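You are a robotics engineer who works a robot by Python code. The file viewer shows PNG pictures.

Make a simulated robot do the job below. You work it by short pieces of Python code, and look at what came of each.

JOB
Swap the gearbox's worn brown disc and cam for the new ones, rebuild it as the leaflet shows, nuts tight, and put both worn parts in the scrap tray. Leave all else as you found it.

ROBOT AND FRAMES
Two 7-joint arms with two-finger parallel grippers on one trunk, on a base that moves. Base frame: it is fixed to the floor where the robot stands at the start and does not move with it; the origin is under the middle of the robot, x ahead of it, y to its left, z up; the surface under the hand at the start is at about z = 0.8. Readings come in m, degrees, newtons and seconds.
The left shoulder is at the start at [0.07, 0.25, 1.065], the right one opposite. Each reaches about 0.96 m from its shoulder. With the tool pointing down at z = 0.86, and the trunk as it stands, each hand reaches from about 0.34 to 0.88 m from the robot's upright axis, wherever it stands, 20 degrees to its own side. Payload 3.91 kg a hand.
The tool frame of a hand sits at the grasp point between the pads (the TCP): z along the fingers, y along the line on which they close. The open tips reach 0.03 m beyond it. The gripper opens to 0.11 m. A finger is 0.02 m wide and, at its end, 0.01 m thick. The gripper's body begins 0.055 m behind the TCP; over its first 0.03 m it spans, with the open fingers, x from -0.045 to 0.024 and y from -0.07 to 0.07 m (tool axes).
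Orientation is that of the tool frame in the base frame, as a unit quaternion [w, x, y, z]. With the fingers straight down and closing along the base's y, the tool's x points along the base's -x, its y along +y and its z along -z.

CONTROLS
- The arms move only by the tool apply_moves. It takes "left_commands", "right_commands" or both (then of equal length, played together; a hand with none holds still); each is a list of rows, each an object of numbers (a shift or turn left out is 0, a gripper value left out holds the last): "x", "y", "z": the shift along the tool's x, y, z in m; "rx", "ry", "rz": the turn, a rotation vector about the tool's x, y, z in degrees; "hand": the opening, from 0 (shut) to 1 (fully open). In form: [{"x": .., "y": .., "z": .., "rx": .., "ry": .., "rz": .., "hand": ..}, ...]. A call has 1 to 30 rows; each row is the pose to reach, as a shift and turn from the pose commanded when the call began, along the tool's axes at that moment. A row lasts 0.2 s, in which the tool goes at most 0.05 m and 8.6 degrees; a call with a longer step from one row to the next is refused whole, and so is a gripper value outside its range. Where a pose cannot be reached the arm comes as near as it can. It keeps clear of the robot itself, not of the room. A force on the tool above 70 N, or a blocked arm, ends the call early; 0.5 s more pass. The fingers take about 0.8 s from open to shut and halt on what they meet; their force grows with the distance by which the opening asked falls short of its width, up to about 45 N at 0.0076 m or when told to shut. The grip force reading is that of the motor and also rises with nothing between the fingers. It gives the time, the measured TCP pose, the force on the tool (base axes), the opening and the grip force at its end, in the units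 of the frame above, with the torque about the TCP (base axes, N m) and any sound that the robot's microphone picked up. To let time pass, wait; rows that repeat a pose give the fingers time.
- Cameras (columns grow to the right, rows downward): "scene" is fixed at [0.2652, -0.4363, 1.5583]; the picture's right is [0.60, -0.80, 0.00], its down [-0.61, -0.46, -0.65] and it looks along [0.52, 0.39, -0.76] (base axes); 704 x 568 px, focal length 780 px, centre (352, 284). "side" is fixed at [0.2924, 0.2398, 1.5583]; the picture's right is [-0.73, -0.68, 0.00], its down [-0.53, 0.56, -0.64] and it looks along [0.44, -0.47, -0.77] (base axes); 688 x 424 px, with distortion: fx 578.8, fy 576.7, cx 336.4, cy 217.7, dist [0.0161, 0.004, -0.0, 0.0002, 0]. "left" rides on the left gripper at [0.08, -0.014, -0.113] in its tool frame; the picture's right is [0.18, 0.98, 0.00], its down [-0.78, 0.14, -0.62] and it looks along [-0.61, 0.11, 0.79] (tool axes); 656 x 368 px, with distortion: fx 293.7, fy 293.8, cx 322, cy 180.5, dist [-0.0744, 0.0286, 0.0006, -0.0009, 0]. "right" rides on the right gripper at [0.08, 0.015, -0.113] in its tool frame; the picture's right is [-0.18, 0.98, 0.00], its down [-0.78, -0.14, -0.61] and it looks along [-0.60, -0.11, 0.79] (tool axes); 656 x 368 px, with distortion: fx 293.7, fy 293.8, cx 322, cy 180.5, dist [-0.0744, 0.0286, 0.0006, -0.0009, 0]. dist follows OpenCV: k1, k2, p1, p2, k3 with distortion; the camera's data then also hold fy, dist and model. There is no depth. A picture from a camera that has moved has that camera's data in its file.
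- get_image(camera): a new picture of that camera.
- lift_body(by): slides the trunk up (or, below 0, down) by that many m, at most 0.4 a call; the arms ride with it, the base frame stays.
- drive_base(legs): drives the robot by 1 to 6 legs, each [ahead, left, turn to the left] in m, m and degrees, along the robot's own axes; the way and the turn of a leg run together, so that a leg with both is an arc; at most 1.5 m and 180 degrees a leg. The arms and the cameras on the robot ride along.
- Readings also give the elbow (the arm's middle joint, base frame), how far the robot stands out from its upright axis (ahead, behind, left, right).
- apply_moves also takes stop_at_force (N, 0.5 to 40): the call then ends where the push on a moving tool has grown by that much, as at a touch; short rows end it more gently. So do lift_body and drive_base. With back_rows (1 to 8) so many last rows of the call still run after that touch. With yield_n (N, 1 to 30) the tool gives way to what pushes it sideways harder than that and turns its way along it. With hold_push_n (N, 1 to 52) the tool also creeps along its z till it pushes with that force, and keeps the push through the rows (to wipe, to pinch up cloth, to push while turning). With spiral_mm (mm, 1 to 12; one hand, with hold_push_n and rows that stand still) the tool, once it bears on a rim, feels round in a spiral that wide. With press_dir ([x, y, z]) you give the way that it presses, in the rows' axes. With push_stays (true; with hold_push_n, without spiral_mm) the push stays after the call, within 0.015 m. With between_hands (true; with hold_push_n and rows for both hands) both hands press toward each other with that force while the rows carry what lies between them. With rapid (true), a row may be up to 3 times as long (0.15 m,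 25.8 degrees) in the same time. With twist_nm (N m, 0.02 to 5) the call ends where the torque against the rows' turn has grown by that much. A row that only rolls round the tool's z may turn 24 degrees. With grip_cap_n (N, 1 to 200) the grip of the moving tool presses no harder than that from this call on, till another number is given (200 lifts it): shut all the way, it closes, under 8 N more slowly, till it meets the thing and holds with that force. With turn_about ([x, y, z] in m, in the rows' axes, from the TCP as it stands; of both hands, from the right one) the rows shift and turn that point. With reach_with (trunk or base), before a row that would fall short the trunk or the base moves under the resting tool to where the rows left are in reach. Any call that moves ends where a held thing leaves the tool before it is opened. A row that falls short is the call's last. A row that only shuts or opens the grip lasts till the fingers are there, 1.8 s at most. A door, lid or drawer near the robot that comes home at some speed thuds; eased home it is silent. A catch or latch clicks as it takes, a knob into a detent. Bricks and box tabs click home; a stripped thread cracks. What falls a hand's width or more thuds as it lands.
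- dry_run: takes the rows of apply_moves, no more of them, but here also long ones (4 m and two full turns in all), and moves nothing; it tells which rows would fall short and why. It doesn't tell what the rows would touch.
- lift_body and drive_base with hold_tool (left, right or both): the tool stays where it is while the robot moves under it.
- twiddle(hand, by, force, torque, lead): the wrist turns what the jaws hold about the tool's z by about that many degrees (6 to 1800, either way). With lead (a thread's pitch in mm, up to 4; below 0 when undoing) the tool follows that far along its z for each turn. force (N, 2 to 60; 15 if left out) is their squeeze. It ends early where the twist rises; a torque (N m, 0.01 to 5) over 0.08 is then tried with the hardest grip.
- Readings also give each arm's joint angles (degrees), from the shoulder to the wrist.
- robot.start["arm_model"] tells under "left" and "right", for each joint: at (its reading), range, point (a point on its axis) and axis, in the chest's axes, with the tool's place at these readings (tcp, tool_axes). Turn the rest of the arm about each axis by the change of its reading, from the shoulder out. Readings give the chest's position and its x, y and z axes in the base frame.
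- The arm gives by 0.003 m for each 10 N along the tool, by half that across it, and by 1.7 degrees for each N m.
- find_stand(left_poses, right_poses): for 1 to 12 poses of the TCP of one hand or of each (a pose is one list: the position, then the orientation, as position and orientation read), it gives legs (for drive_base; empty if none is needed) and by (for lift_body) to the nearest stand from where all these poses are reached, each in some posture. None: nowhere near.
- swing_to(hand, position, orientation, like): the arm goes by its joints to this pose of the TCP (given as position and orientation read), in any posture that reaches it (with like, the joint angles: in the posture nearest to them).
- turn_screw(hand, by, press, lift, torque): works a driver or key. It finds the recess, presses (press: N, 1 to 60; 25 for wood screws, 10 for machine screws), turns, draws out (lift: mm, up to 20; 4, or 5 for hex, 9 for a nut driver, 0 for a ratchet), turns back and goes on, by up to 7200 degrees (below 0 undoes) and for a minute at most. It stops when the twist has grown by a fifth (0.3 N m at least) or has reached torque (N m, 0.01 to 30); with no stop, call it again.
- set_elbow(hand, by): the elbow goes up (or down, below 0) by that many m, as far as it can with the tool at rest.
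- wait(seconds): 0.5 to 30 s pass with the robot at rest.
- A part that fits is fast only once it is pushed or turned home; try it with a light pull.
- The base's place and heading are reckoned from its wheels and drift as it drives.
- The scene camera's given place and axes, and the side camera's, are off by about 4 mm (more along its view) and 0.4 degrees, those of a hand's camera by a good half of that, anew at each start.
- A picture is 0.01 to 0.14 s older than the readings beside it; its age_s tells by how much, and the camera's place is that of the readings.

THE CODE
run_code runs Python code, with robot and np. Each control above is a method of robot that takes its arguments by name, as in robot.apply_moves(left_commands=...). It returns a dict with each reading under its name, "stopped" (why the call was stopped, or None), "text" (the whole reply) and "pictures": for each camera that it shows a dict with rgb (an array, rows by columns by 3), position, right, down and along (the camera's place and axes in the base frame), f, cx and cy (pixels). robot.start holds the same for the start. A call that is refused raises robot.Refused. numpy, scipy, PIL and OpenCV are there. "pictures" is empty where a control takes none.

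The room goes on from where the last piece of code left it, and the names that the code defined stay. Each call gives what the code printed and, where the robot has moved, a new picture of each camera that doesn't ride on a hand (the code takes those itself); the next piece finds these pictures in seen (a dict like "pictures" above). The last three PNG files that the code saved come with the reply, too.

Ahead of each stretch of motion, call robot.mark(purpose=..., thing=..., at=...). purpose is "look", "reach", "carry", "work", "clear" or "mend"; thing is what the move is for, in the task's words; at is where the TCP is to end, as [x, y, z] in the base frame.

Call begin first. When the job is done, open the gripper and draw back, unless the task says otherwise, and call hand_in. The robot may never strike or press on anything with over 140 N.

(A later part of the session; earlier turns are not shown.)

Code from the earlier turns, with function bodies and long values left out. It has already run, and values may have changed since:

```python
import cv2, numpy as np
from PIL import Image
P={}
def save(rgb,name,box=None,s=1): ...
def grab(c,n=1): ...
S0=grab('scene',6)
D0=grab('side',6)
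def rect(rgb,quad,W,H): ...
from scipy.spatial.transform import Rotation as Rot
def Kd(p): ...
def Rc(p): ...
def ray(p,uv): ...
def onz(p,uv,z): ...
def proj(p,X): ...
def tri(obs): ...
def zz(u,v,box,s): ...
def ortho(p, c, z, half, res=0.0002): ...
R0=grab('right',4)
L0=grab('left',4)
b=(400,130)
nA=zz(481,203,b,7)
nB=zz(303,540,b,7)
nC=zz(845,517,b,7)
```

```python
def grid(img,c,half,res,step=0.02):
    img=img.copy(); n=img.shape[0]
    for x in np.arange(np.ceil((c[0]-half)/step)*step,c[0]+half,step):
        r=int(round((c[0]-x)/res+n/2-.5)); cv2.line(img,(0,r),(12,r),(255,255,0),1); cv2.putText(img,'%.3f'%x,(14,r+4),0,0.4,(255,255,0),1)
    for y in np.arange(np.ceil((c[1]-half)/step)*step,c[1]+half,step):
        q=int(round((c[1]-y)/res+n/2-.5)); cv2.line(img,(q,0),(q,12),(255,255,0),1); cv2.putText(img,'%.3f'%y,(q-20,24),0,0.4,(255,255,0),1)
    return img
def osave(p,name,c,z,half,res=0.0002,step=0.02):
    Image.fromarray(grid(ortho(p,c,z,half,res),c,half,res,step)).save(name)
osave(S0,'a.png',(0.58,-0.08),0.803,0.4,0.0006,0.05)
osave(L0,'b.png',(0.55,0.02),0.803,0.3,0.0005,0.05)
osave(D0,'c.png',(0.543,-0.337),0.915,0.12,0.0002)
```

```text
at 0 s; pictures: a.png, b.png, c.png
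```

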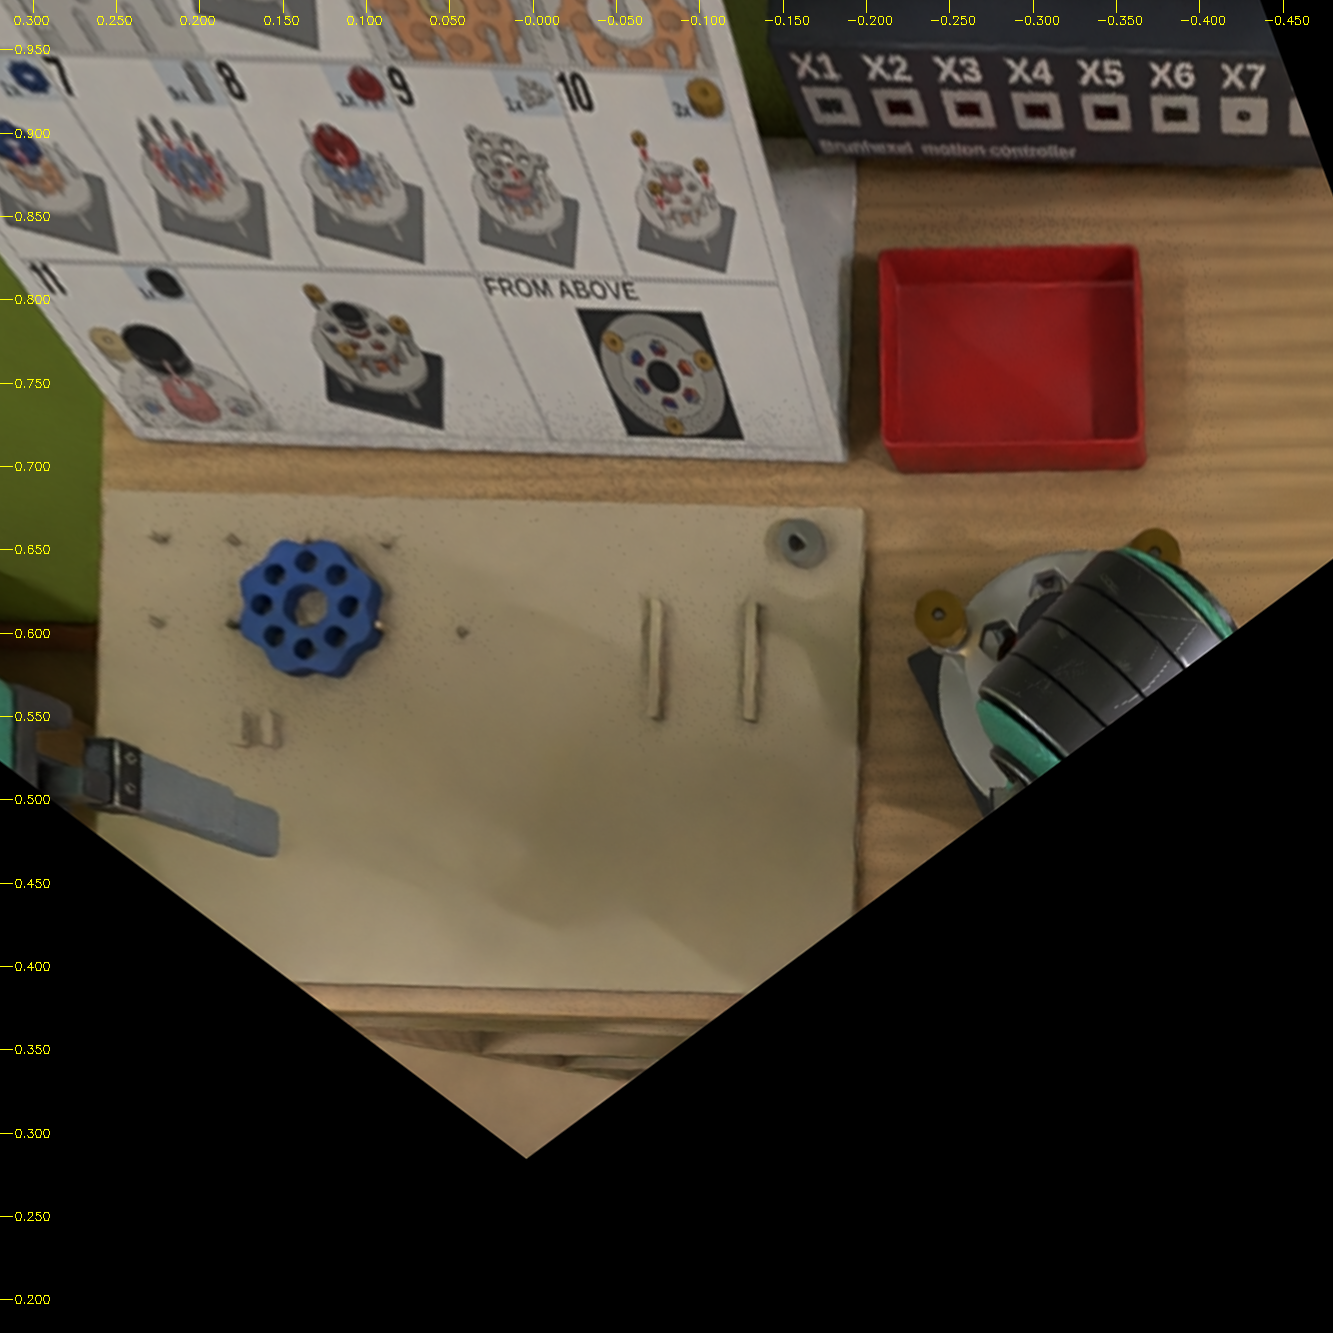

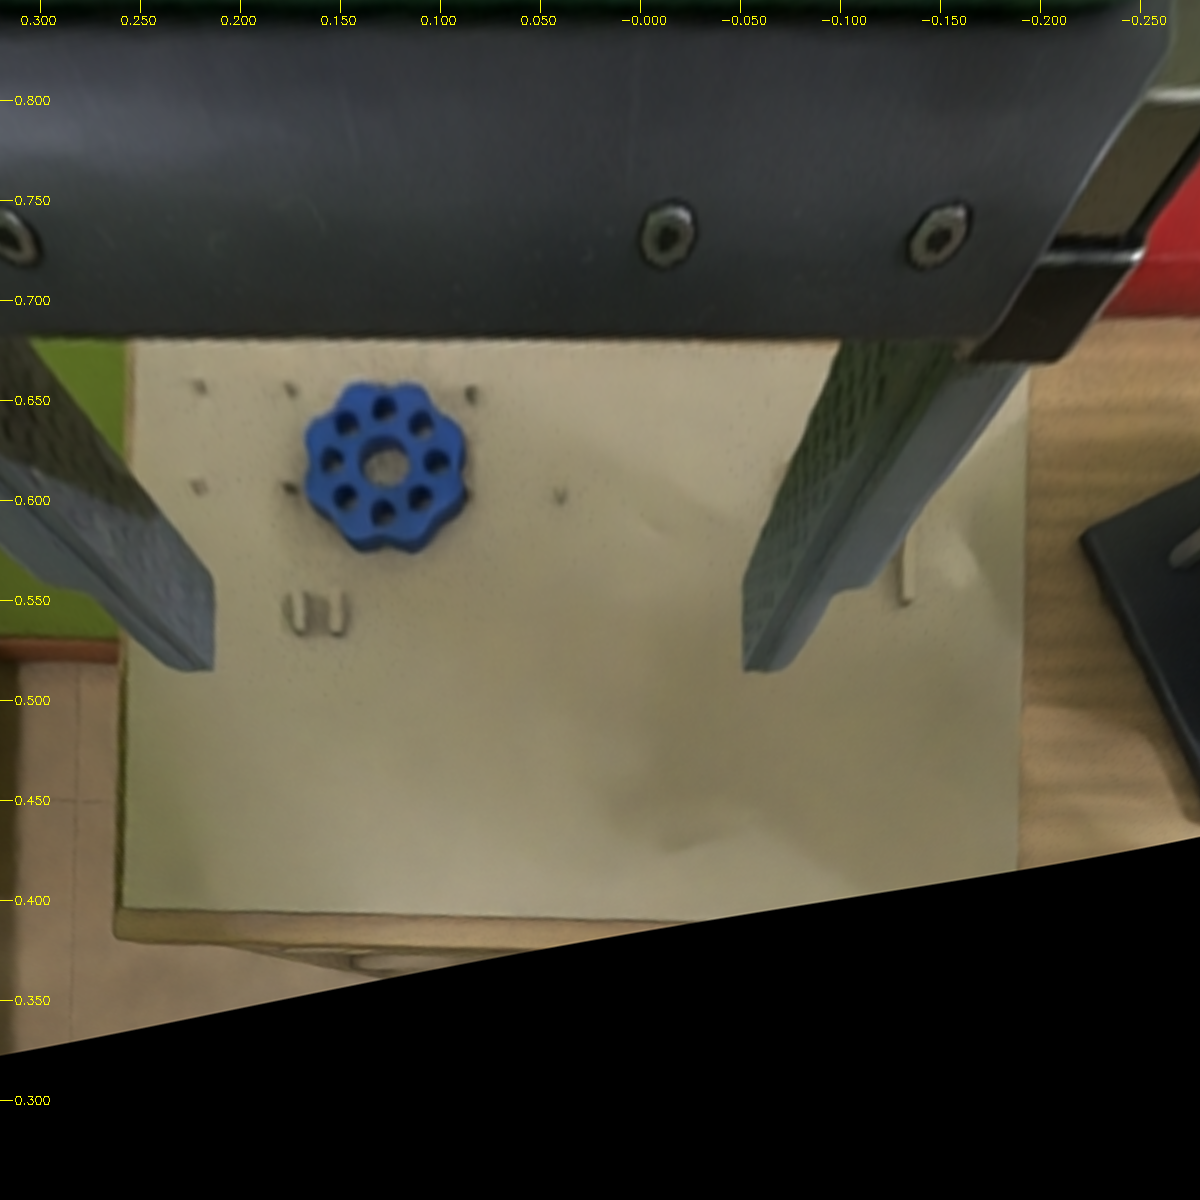

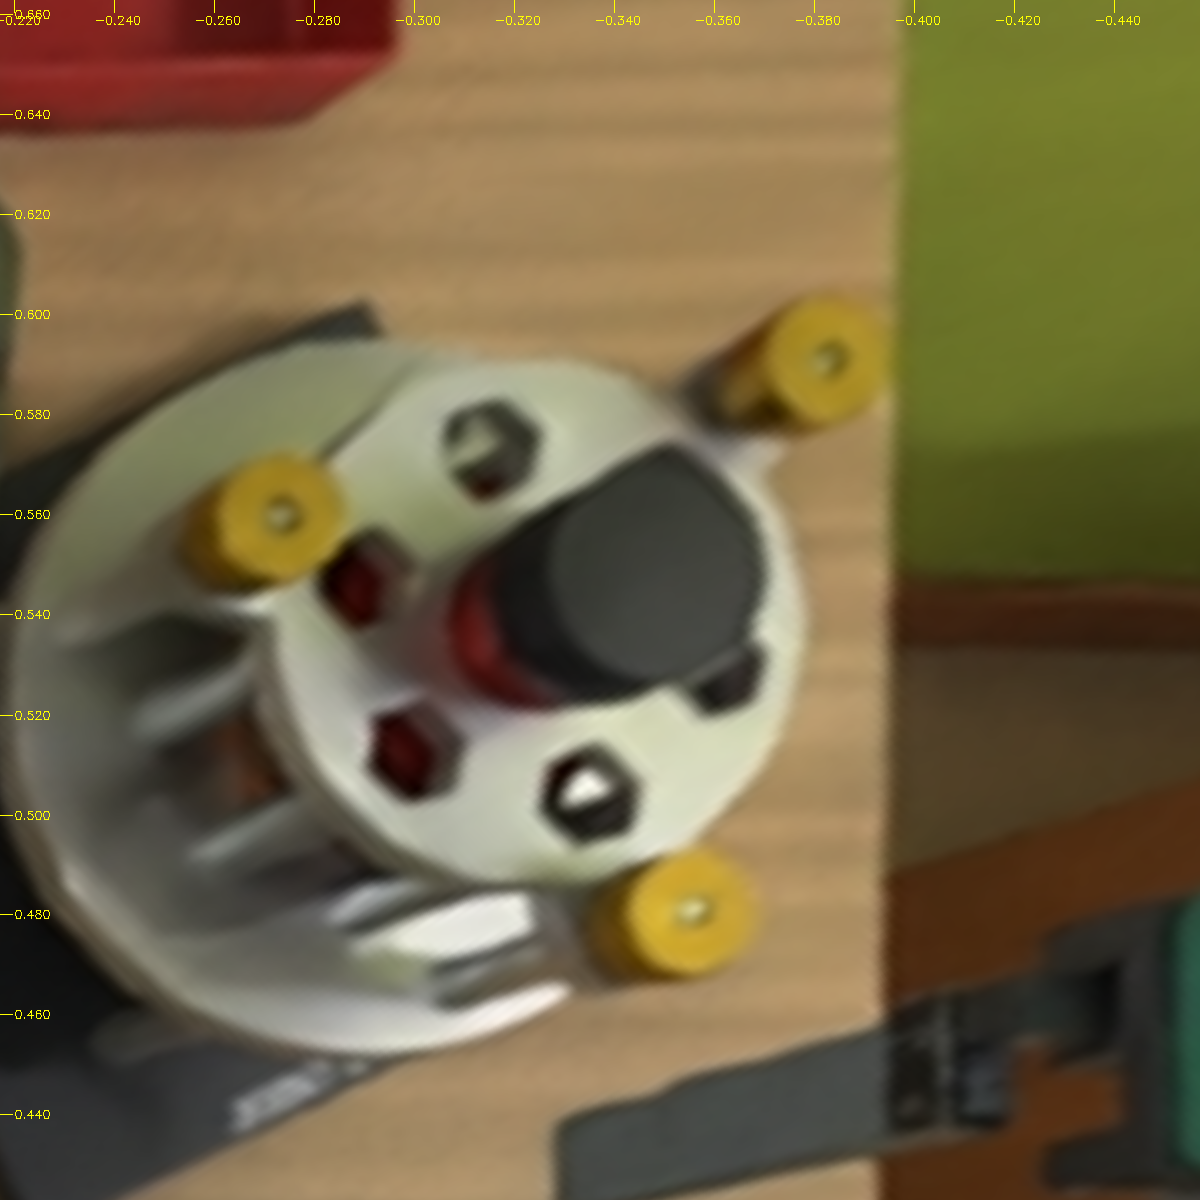

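```python
from scipy.interpolate import PchipInterpolator
def q2R(q): return Rot.from_quat([q[1],q[2],q[3],q[0]]).as_matrix()
def R2q(R):
    q=Rot.from_matrix(R).as_quat(); return [float(q[3]),float(q[0]),float(q[1]),float(q[2])]
RD=np.diag([-1.,1,-1])
def Ry(yaw): return Rot.from_euler('z',yaw,degrees=True).as_matrix()@RD
def yawof(R): 
    M=R@RD; return np.degrees(np.arctan2(M[1,0]-M[0,1],M[0,0]+M[1,1]))
def tiltof(R): return np.degrees(R[:2,2])
last=robot.start
CMD={h:dict(p=np.array(last[h+'_position']),R=q2R(last[h+'_orientation']),g=1.0) for h in('left','right')}
def show(r,h='right'):
    R=q2R(r[h+'_orientation'])
    print('t',r['t'],'stop',r['stopped'],'| p',r[h+'_position'],'yaw %.2f'%yawof(R),'tilt',np.round(tiltof(R),2),'F',r[h+'_force'],'T',r[h+'_ft_torque'],'open',r[h+'_opening'],'gf',r[h+'_grip_force'],'j',r[h+'_joint angles'])
    known=('t:','left_','right_','trunk','robot x','stands','chest')
    ex=[l for l in r['text'].split('\n') if not l.startswith(known)]
    if ex: print('   >>',' / '.join(ex))
def sync(h='right'):
    CMD[h]['p']=np.array(last[h+'_position']); CMD[h]['R']=q2R(last[h+'_orientation'])
def mkrows(h,poses):
    p0,R0_=CMD[h]['p'],CMD[h]['R']; rows=[]
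    for p,R,g in poses:
        d=R0_.T@(np.array(p)-p0); rv=Rot.from_matrix(R0_.T@R).as_rotvec(degrees=True)
        row=dict(x=float(d[0]),y=float(d[1]),z=float(d[2]),rx=float(rv[0]),ry=float(rv[1]),rz=float(rv[2]))
        if g is not None: row['hand']=float(np.clip(g,0,1))
        rows.append(row)
    return rows
def play(poses,h='right',quiet=False,**kw):
    global last
    r=robot.apply_moves(**{h+'_commands':mkrows(h,poses)},**kw); last=r
    if r['stopped'] or any(k in kw for k in('yield_n','hold_push_n')): sync(h)
    else: CMD[h]['p']=np.array(poses[-1][0],float); CMD[h]['R']=poses[-1][1]
    if poses[-1][2] is not None: CMD[h]['g']=poses[-1][2]
    if not quiet: show(r,h)
    return r
def plan(wps,yaw=None,g=None,h='right',step=0.04,astep=7.5,yspan=(0,1),gspan=(0,0.8),R=None,nmin=2):
    # smooth path through waypoints, eased at both ends; yaw and opening change on the way
    p0,Ra=CMD[h]['p'],CMD[h]['R']
    W=np.array([p0]+[np.array(w,float) for w in wps])
    s=np.r_[0,np.cumsum(np.maximum(np.linalg.norm(np.diff(W,axis=0),axis=1),1e-6))]
    f=PchipInterpolator(s/s[-1],W,axis=0)
    Rb=R if R is not None else (Ra if yaw is None else Ry(yaw))
    rv=Rot.from_matrix(Rb@Ra.T).as_rotvec(degrees=True)
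    g0=CMD[h]['g']
    def ease(t,a=0.25):
        v=1/(1-a)
        return np.where(t<a,v*t*t/(2*a),np.where(t>1-a,1-v*(1-t)**2/(2*a),v*(t-a/2)))
    for n in range(nmin,61):
        u=ease(np.arange(n+1)/n); Pp=f(u)
        ua=np.clip((u-yspan[0])/(yspan[1]-yspan[0]),0,1)
        if np.linalg.norm(np.diff(Pp,axis=0),axis=1).max()<=step and (np.diff(ua)*np.linalg.norm(rv)).max()<=astep: break
    ug=np.clip((u-gspan[0])/(gspan[1]-gspan[0]),0,1)
    return [(Pp[i],Rot.from_rotvec(rv*ua[i],degrees=True).as_matrix()@Ra,None if g is None else g0+(g-g0)*ug[i]) for i in range(1,n+1)]
def go(wps,yaw=None,g=None,h='right',kw={},**k):
    ps=plan(wps,yaw,g,h,**k)
    while len(ps)>30:
        r=play(ps[:25],h,**kw); ps=ps[25:]
        if r['stopped']: return r
    return play(ps,h,**kw)
def mark(purpose,thing,at): robot.mark(purpose=purpose,thing=thing,at=[float(v) for v in at])
PIC={}
def snap(name,c='right',n=3):
    p=grab(c,n)
    if c in('left','right'):
        p['tp']=np.array(last[c+'_position']); p['tR']=q2R(last[c+'_orientation']); p['open']=last[c+'_opening']; p['hand']=c
    PIC[name]=p; return p
R0['tp']=np.array(last['right_position']);R0['tR']=q2R(last['right_orientation']);R0['open']=0.11;R0['hand']='right';PIC['R0']=R0
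L0['tp']=np.array(last['left_position']);L0['tR']=q2R(last['left_orientation']);L0['open']=0.11;L0['hand']='left';PIC['L0']=L0
mark('reach','knob',[0.543,-0.337,0.945])
go([[0.445,-0.382,0.985],[0.505,-0.352,1.0]],yaw=-3)
p=snap('k1'); save(p['rgb'],'a.png',(140,0,520,240),3.5)
```

```text
t 1.9 stop None | p [0.5058, -0.3509, 1.0019] yaw -2.75 tilt [-0.23  0.01] F [-0.2, 0.6, -0.4] T [0.01, 0.03, -0.01] open 0.11 gf 0.1 j [81.3, 61.9, -57.6, 112.1, -84.3, 114.5, -127.0]
   >> right joints allow a turn about the tool's z of: [300.0, -40.0]
at 2 s; pictures: scene, side, a.png
```

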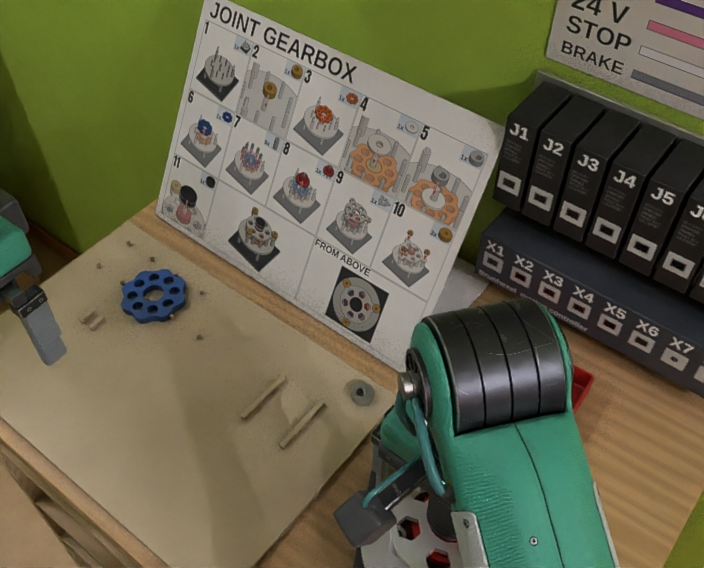

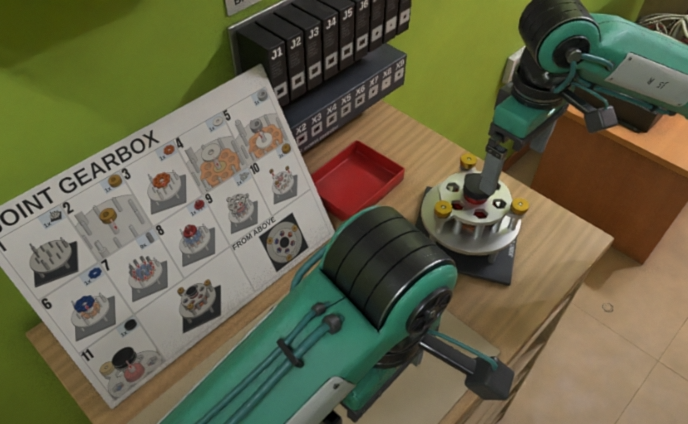

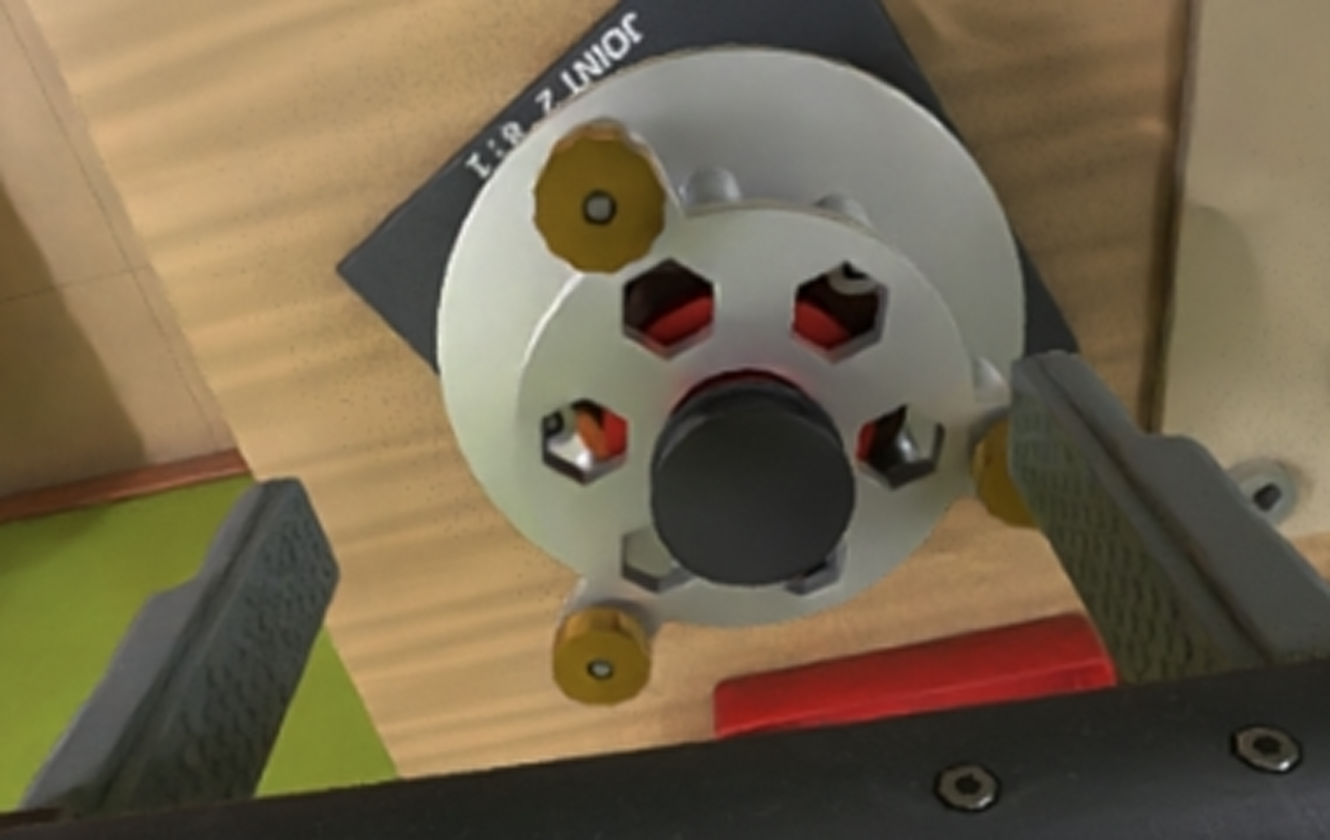

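```python
p=PIC['k1']
b=(140,0)
print('nutC',tri([(p,zz(599,206,b,3.5)),(R0,zz(727,860,(270,50),6))]))
print('corner',tri([(p,zz(337,268,b,3.5)),(R0,zz(85,652,(270,50),6))]))
print('nutA',tri([(p,zz(600,667,b,3.5)),(D0,nA)]))
print('nutC',tri([(p,zz(599,206,b,3.5)),(D0,nC)]))
def campose_tool(p): return p['tR'].T@(np.array(p['position'])-p['tp']), p['tR'].T@Rc(p)
for k in('R0','k1'): print(campose_tool(PIC[k]))
def draw(p,name,box,s,polys=(),pts=()):
    a=p['rgb'][box[1]:box[3],box[0]:box[2]]
    a=cv2.resize(a,None,fx=s,fy=s,interpolation=cv2.INTER_CUBIC).copy()
    cols=[(0,255,0),(0,255,255),(255,0,255),(255,255,0),(255,128,0),(80,160,255)]
    for i,X in enumerate(polys):
        uv=(proj(p,X)-np.array(box[:2])+.5)*s-.5
        cv2.polylines(a,[np.int32(np.round(uv*16))],False,cols[i%6],1,cv2.LINE_AA,4)
    for X in pts:
        uv=(proj(p,X)[0]-np.array(box[:2])+.5)*s-.5
        cv2.drawMarker(a,tuple(int(round(v)) for v in uv),(255,0,0),cv2.MARKER_CROSS,9,1)
    Image.fromarray(a).save(name)
def circ(c,r,z=None,n=72):
    t=np.linspace(0,2*np.pi,n+1); return np.c_[c[0]+r*np.cos(t),c[1]+r*np.sin(t),np.full(n+1,c[2] if z is None else z)]
def fingers(p):
    o=p['open']/2; out=[]
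    for s in(-1,1):
        L=np.array([[.01,s*o,-.02],[.01,s*o,.03],[-.01,s*o,.03],[-.01,s*o,-.02]]); out.append(L@p['tR'].T+p['tp'])
        L=np.array([[.01,s*o,.03],[.01,s*(o+.01),.03],[.01,s*(o+.01),0.0]]); out.append(L@p['tR'].T+p['tp'])
    return out
draw(p,'a.png',(140,80,520,240),4,fingers(p))
osave(p,'b.png',(0.543,-0.337),0.915,0.1,0.00016,0.01)
```

```text
nutC (array([ 0.4784, -0.3536,  0.9117]), [array([-0.6,  0.5]), array([ 0.7, -0.4])])
corner (array([ 0.5031, -0.4443,  0.8097]), [array([-0.1,  0.1]), array([ 0.2, -0.1])])
nutA (array([ 0.5899, -0.3817,  0.9138]), [array([-0.3,  1.8]), array([0.3, 1. ])])
nutC (array([ 0.4779, -0.3523,  0.9189]), [array([0.6, 2.3]), array([0.8, 0.6])])
(array([ 0.0806,  0.0131, -0.113 ]), array([[-0.1758, -0.7761, -0.6056],
       [ 0.9844, -0.1384, -0.1084],
       [ 0.0003, -0.6152,  0.7883]]))
(array([ 0.0802,  0.0144, -0.1138]), array([[-0.1795, -0.7754, -0.6054],
       [ 0.9838, -0.1397, -0.1127],
       [ 0.0028, -0.6158,  0.7879]]))
at 2 s; pictures: a.png, b.png
```

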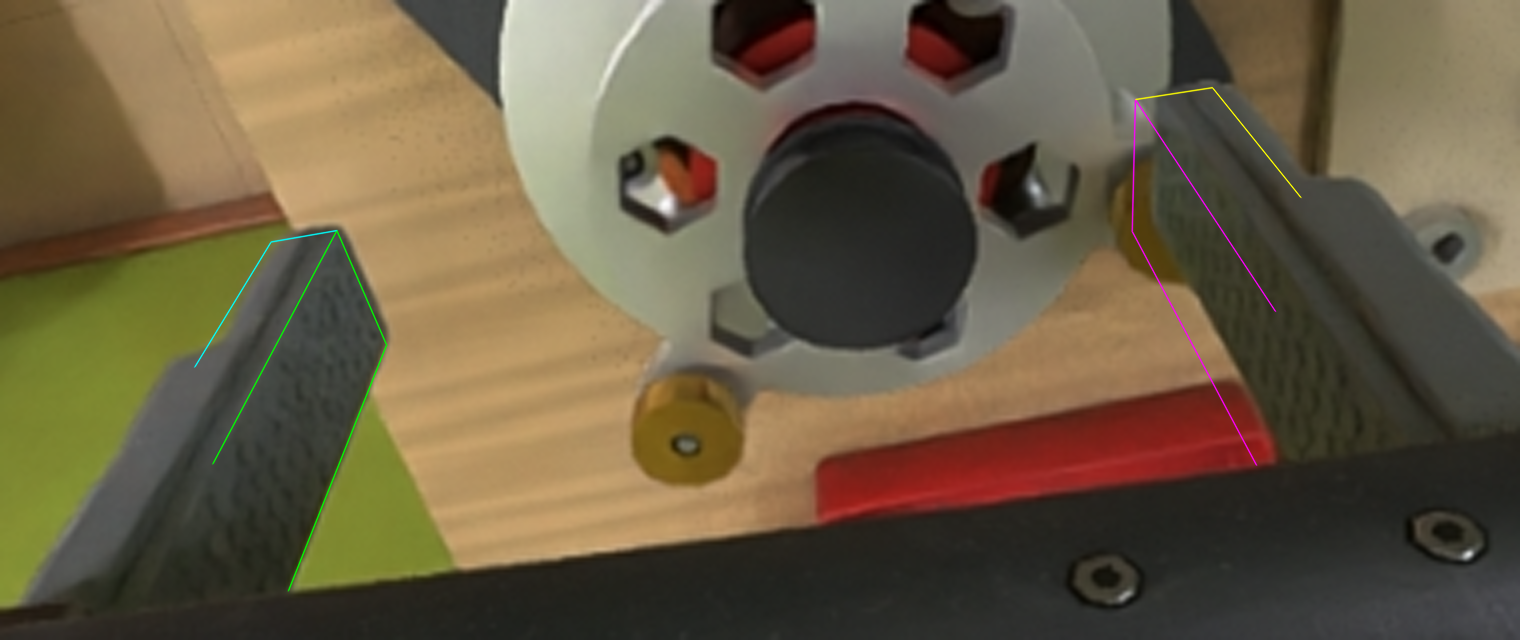

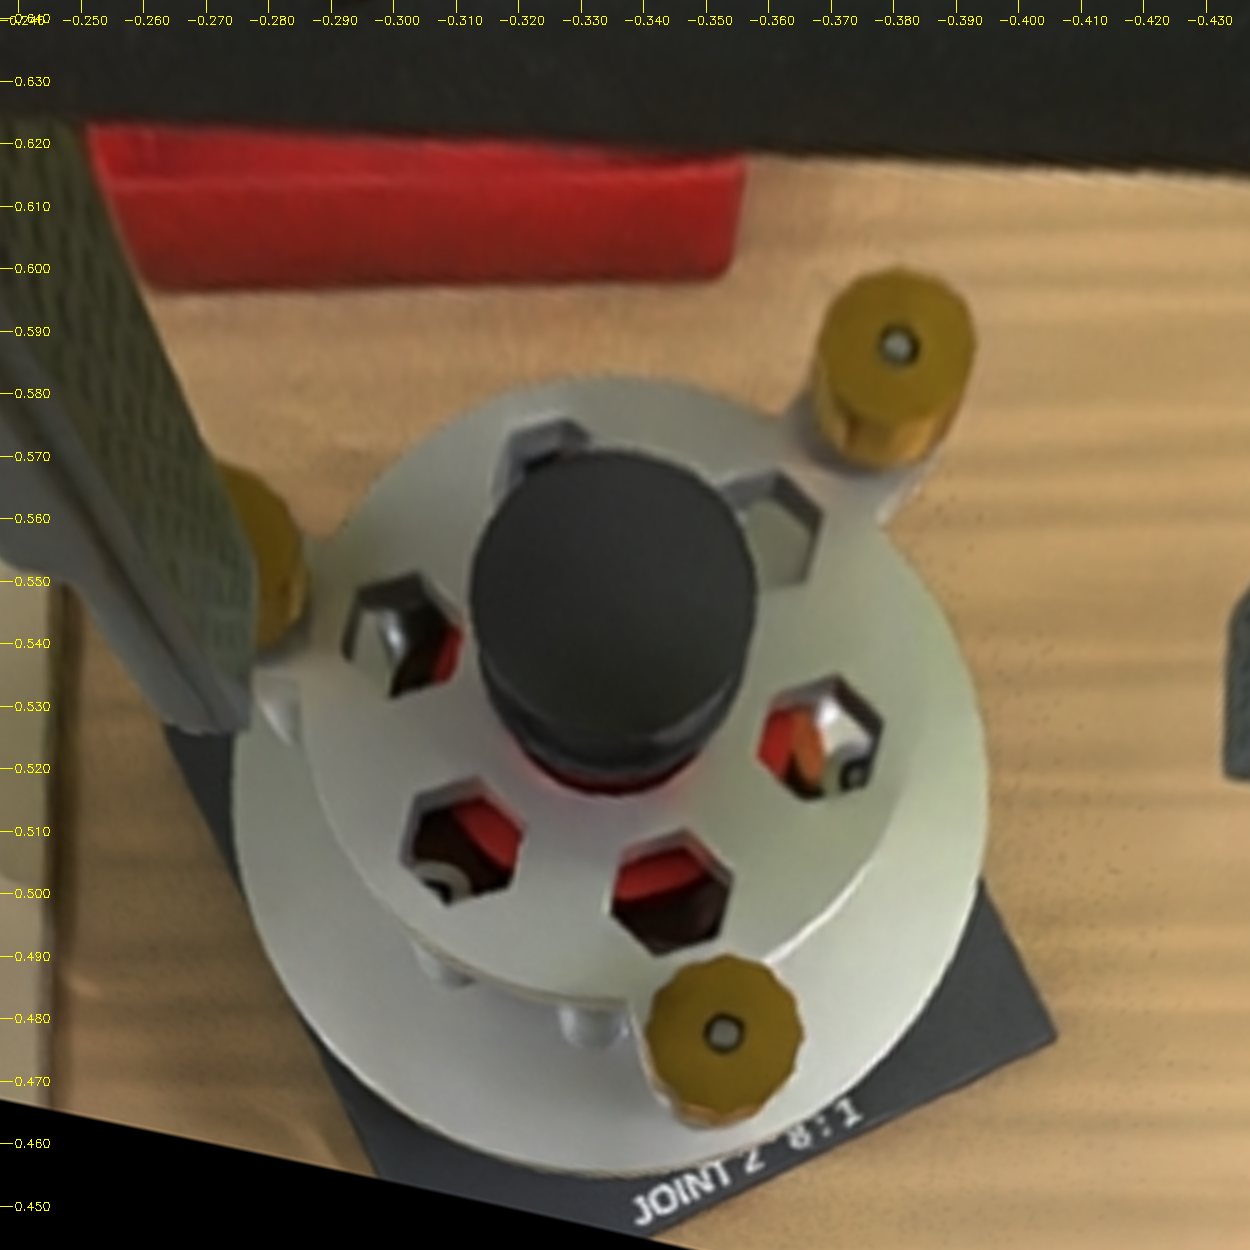

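```python
go([[0.53,-0.34,0.992],[0.541,-0.336,0.972]],yaw=0,g=0.6)
p=snap('k2'); draw(p,'a.png',(140,0,520,240),3.5,fingers(p))
print(campose_tool(p))
osave(p,'b.png',(0.543,-0.337),0.914,0.1,0.00016,0.01)
```

```text
t 2.9 stop None | p [0.5419, -0.3335, 0.9732] yaw 0.23 tilt [-0.11 -0.23] F [0.1, -0.3, 0.9] T [0.01, -0.02, -0.01] open 0.0657 gf 0.1 j [85.3, 59.5, -68.8, 108.1, -87.2, 107.0, -131.6]
   >> right joints allow a turn about the tool's z of: [300.0, -40.0]
(array([ 0.0822,  0.0121, -0.1134]), array([[-0.1802, -0.774 , -0.607 ],
       [ 0.9836, -0.1431, -0.1096],
       [-0.002 , -0.6168,  0.7871]]))
at 3 s; pictures: scene, side, a.png, b.png
```

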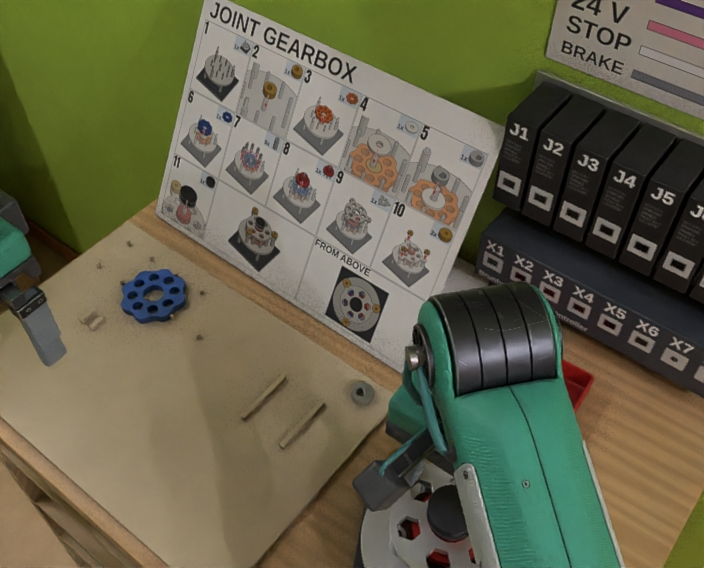

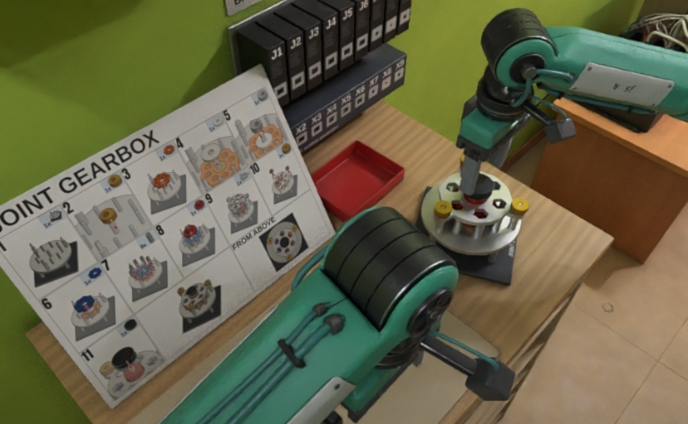

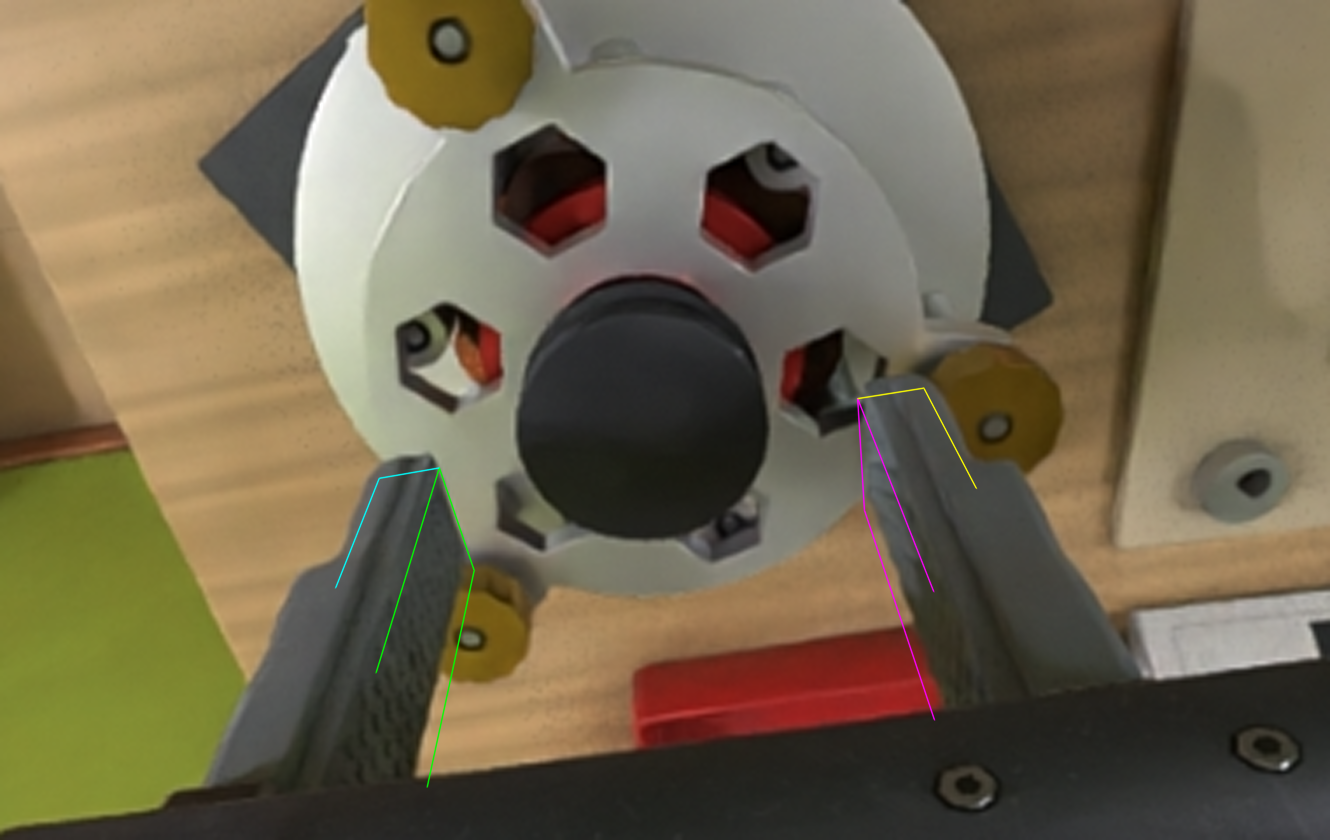

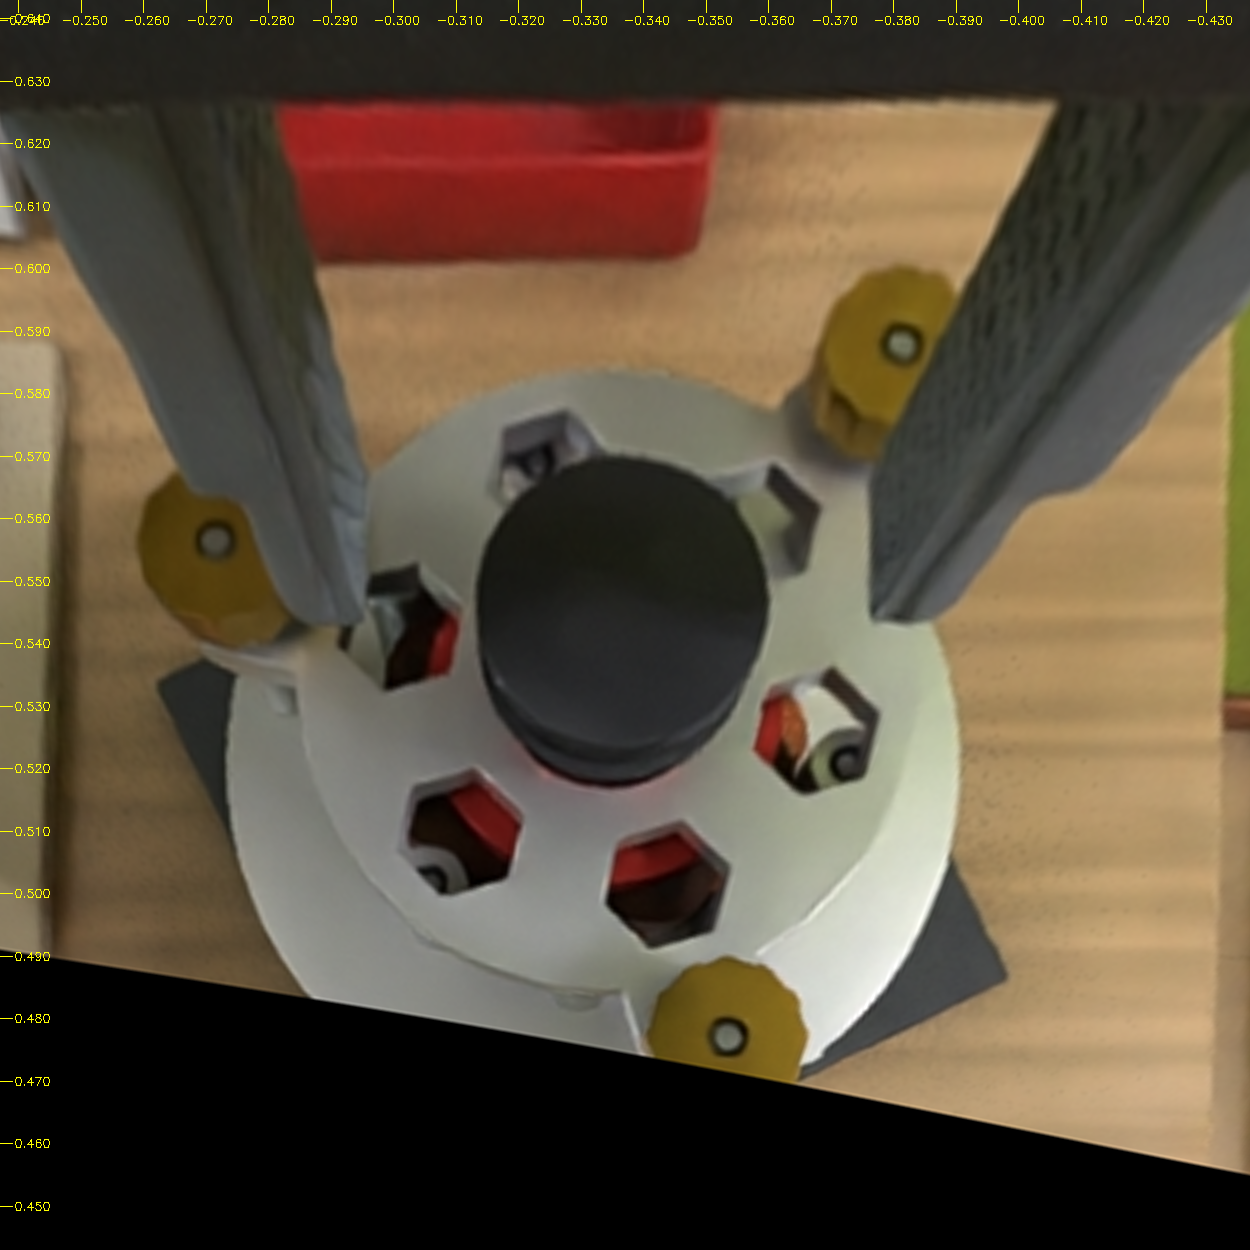

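```python
r=robot.get_image(camera='right'); print(r['text'], r['taken']); print(r['pictures']['right']['position'],PIC['k2']['position'])
print(last['text'])
r=robot.wait(seconds=0.5); show(r); last=r
r=robot.get_image(camera='right'); print(r['pictures']['right']['position'])
CN=np.array([0.08,0.015,-0.113])
RN=np.mean([campose_tool(PIC[k])[1] for k in('R0','k1','k2')],0); U,s,Vt=np.linalg.svd(RN); RN=U@Vt
for k in('R0','k1','k2'):
    p=PIC[k]; R=Rc(p)@RN.T; print(k,p['position']-R@CN,yawof(R),tiltof(R),'read',p['tp'],yawof(p['tR']),tiltof(p['tR']))
```

```text
taken 
[ 0.4599 -0.3213  1.0867] [ 0.4599 -0.3213  1.0867]
t: 2.9
left_position: [0.4195, 0.0532, 1.0382]
left_orientation: [0.0, 0.0, 1.0, 0.001]
left_force: [0.3, 0.8, 0.0]
left_ft_torque: [-0.01, 0.0, -0.02]
left_opening: 0.1099
left_grip_force: 0.0
left_joint angles: [89.1, 22.6, -61.6, 118.3, 103.3, -115.0, 98.4]
left_elbow: [0.4465, 0.387, 1.0715]
right_position: [0.5419, -0.3335, 0.9732]
right_orientation: [-0.001, -0.002, 1.0, -0.002]
right_force: [0.1, -0.3, 0.9]
right_ft_torque: [0.01, -0.02, -0.01]
right_opening: 0.0657
right_grip_force: 0.1
right_joint angles: [85.3, 59.5, -68.8, 108.1, -87.2, 107.0, -131.6]
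right_elbow: [0.2869, -0.5848, 1.0571]
right joints allow a turn about the tool's z of: [300.0, -40.0]
trunk travel left (down, up): [-0.495, 0.445]
robot x, y, heading: [0.0012, -0.0002, 0.0]
stands out: [0.597, 0.29, 0.464, 0.667]
chest position: [0.0033, -0.0021, 1.0661]
chest axes: [[1.0, -0.0001, -0.0036], [0.0001, 1.0, 0.001], [0.0036, -0.001, 1.0]]
t 3.4 stop None | p [0.5422, -0.3333, 0.9735] yaw 0.23 tilt [ 0.   -0.23] F [-0.2, 0.1, -0.3] T [0.0, -0.02, -0.02] open 0.0657 gf 0.0 j [85.3, 59.5, -68.8, 108.1, -87.2, 107.0, -131.5]
[ 0.4601 -0.3213  1.087 ]
R0 [ 0.4263 -0.3916  0.9468] 0.043204971372746676 [-0.0508  0.1277] read [ 0.427  -0.3899  0.9469] -0.11459152082900123 [0.0001 0.1146]
k1 [ 0.5054 -0.3519  1.0027] -2.806523637507031 [-0.2697 -0.129 ] read [ 0.5058 -0.3509  1.0019] -2.7496695611388104 [-0.2291  0.0055]
k2 [ 0.5399 -0.3363  0.9737] 0.12860859006365838 [-0.0295 -0.106 ] read [ 0.5419 -0.3335  0.9732] 0.22918281247557193 [-0.1141 -0.2294]
at 3 s; pictures: scene, side
```

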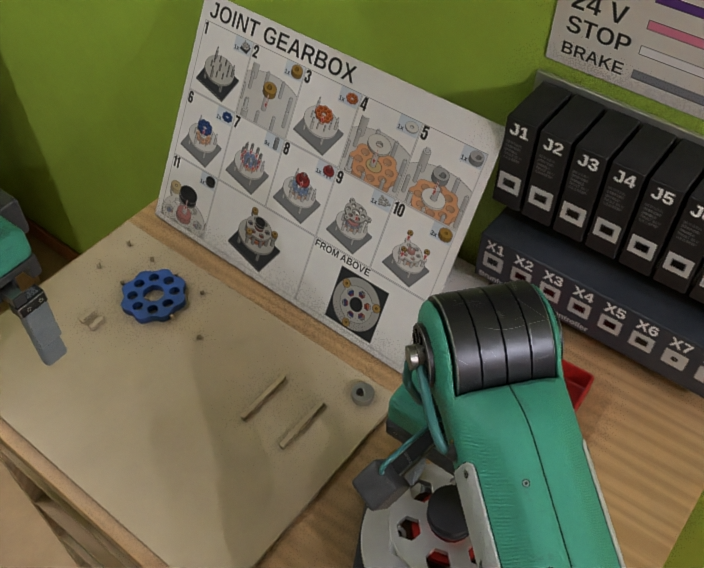

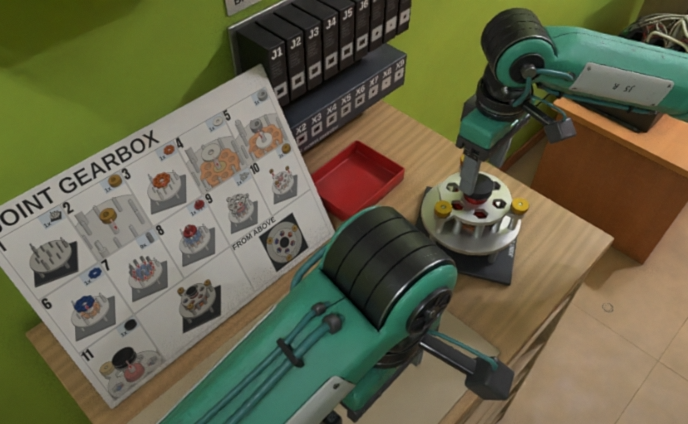

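```python
def crop(p,box,s,gam=1.0,tick=10):
    a=p['rgb'][box[1]:box[3],box[0]:box[2]].astype(np.float32)/255
    a=np.clip(a**gam*255,0,255).astype(np.uint8)
    a=cv2.resize(a,None,fx=s,fy=s,interpolation=cv2.INTER_CUBIC).copy()
    if tick:
        for u in range(-(-box[0]//tick)*tick,box[2],tick):
            q=int(round((u-box[0]+.5)*s-.5)); cv2.line(a,(q,0),(q,8),(255,255,0),1); cv2.putText(a,str(u),(q-12,20),0,0.38,(255,255,0),1)
        for v in range(-(-box[1]//tick)*tick,box[3],tick):
            q=int(round((v-box[1]+.5)*s-.5)); cv2.line(a,(0,q),(8,q),(255,255,0),1); cv2.putText(a,str(v),(10,q+4),0,0.38,(255,255,0),1)
    return a
def sv(name,a): Image.fromarray(a).save(name)
sv('a.png',np.hstack([crop(PIC['k2'],(220,120,290,230),9,0.6),crop(PIC['k2'],(375,95,445,205),9,0.6)]))
sv('b.png',np.hstack([crop(R0,(175,125,245,235),9,0.6),crop(R0,(420,90,490,200),9,0.6)]))
```

```text
at 3 s; pictures: a.png, b.png
```

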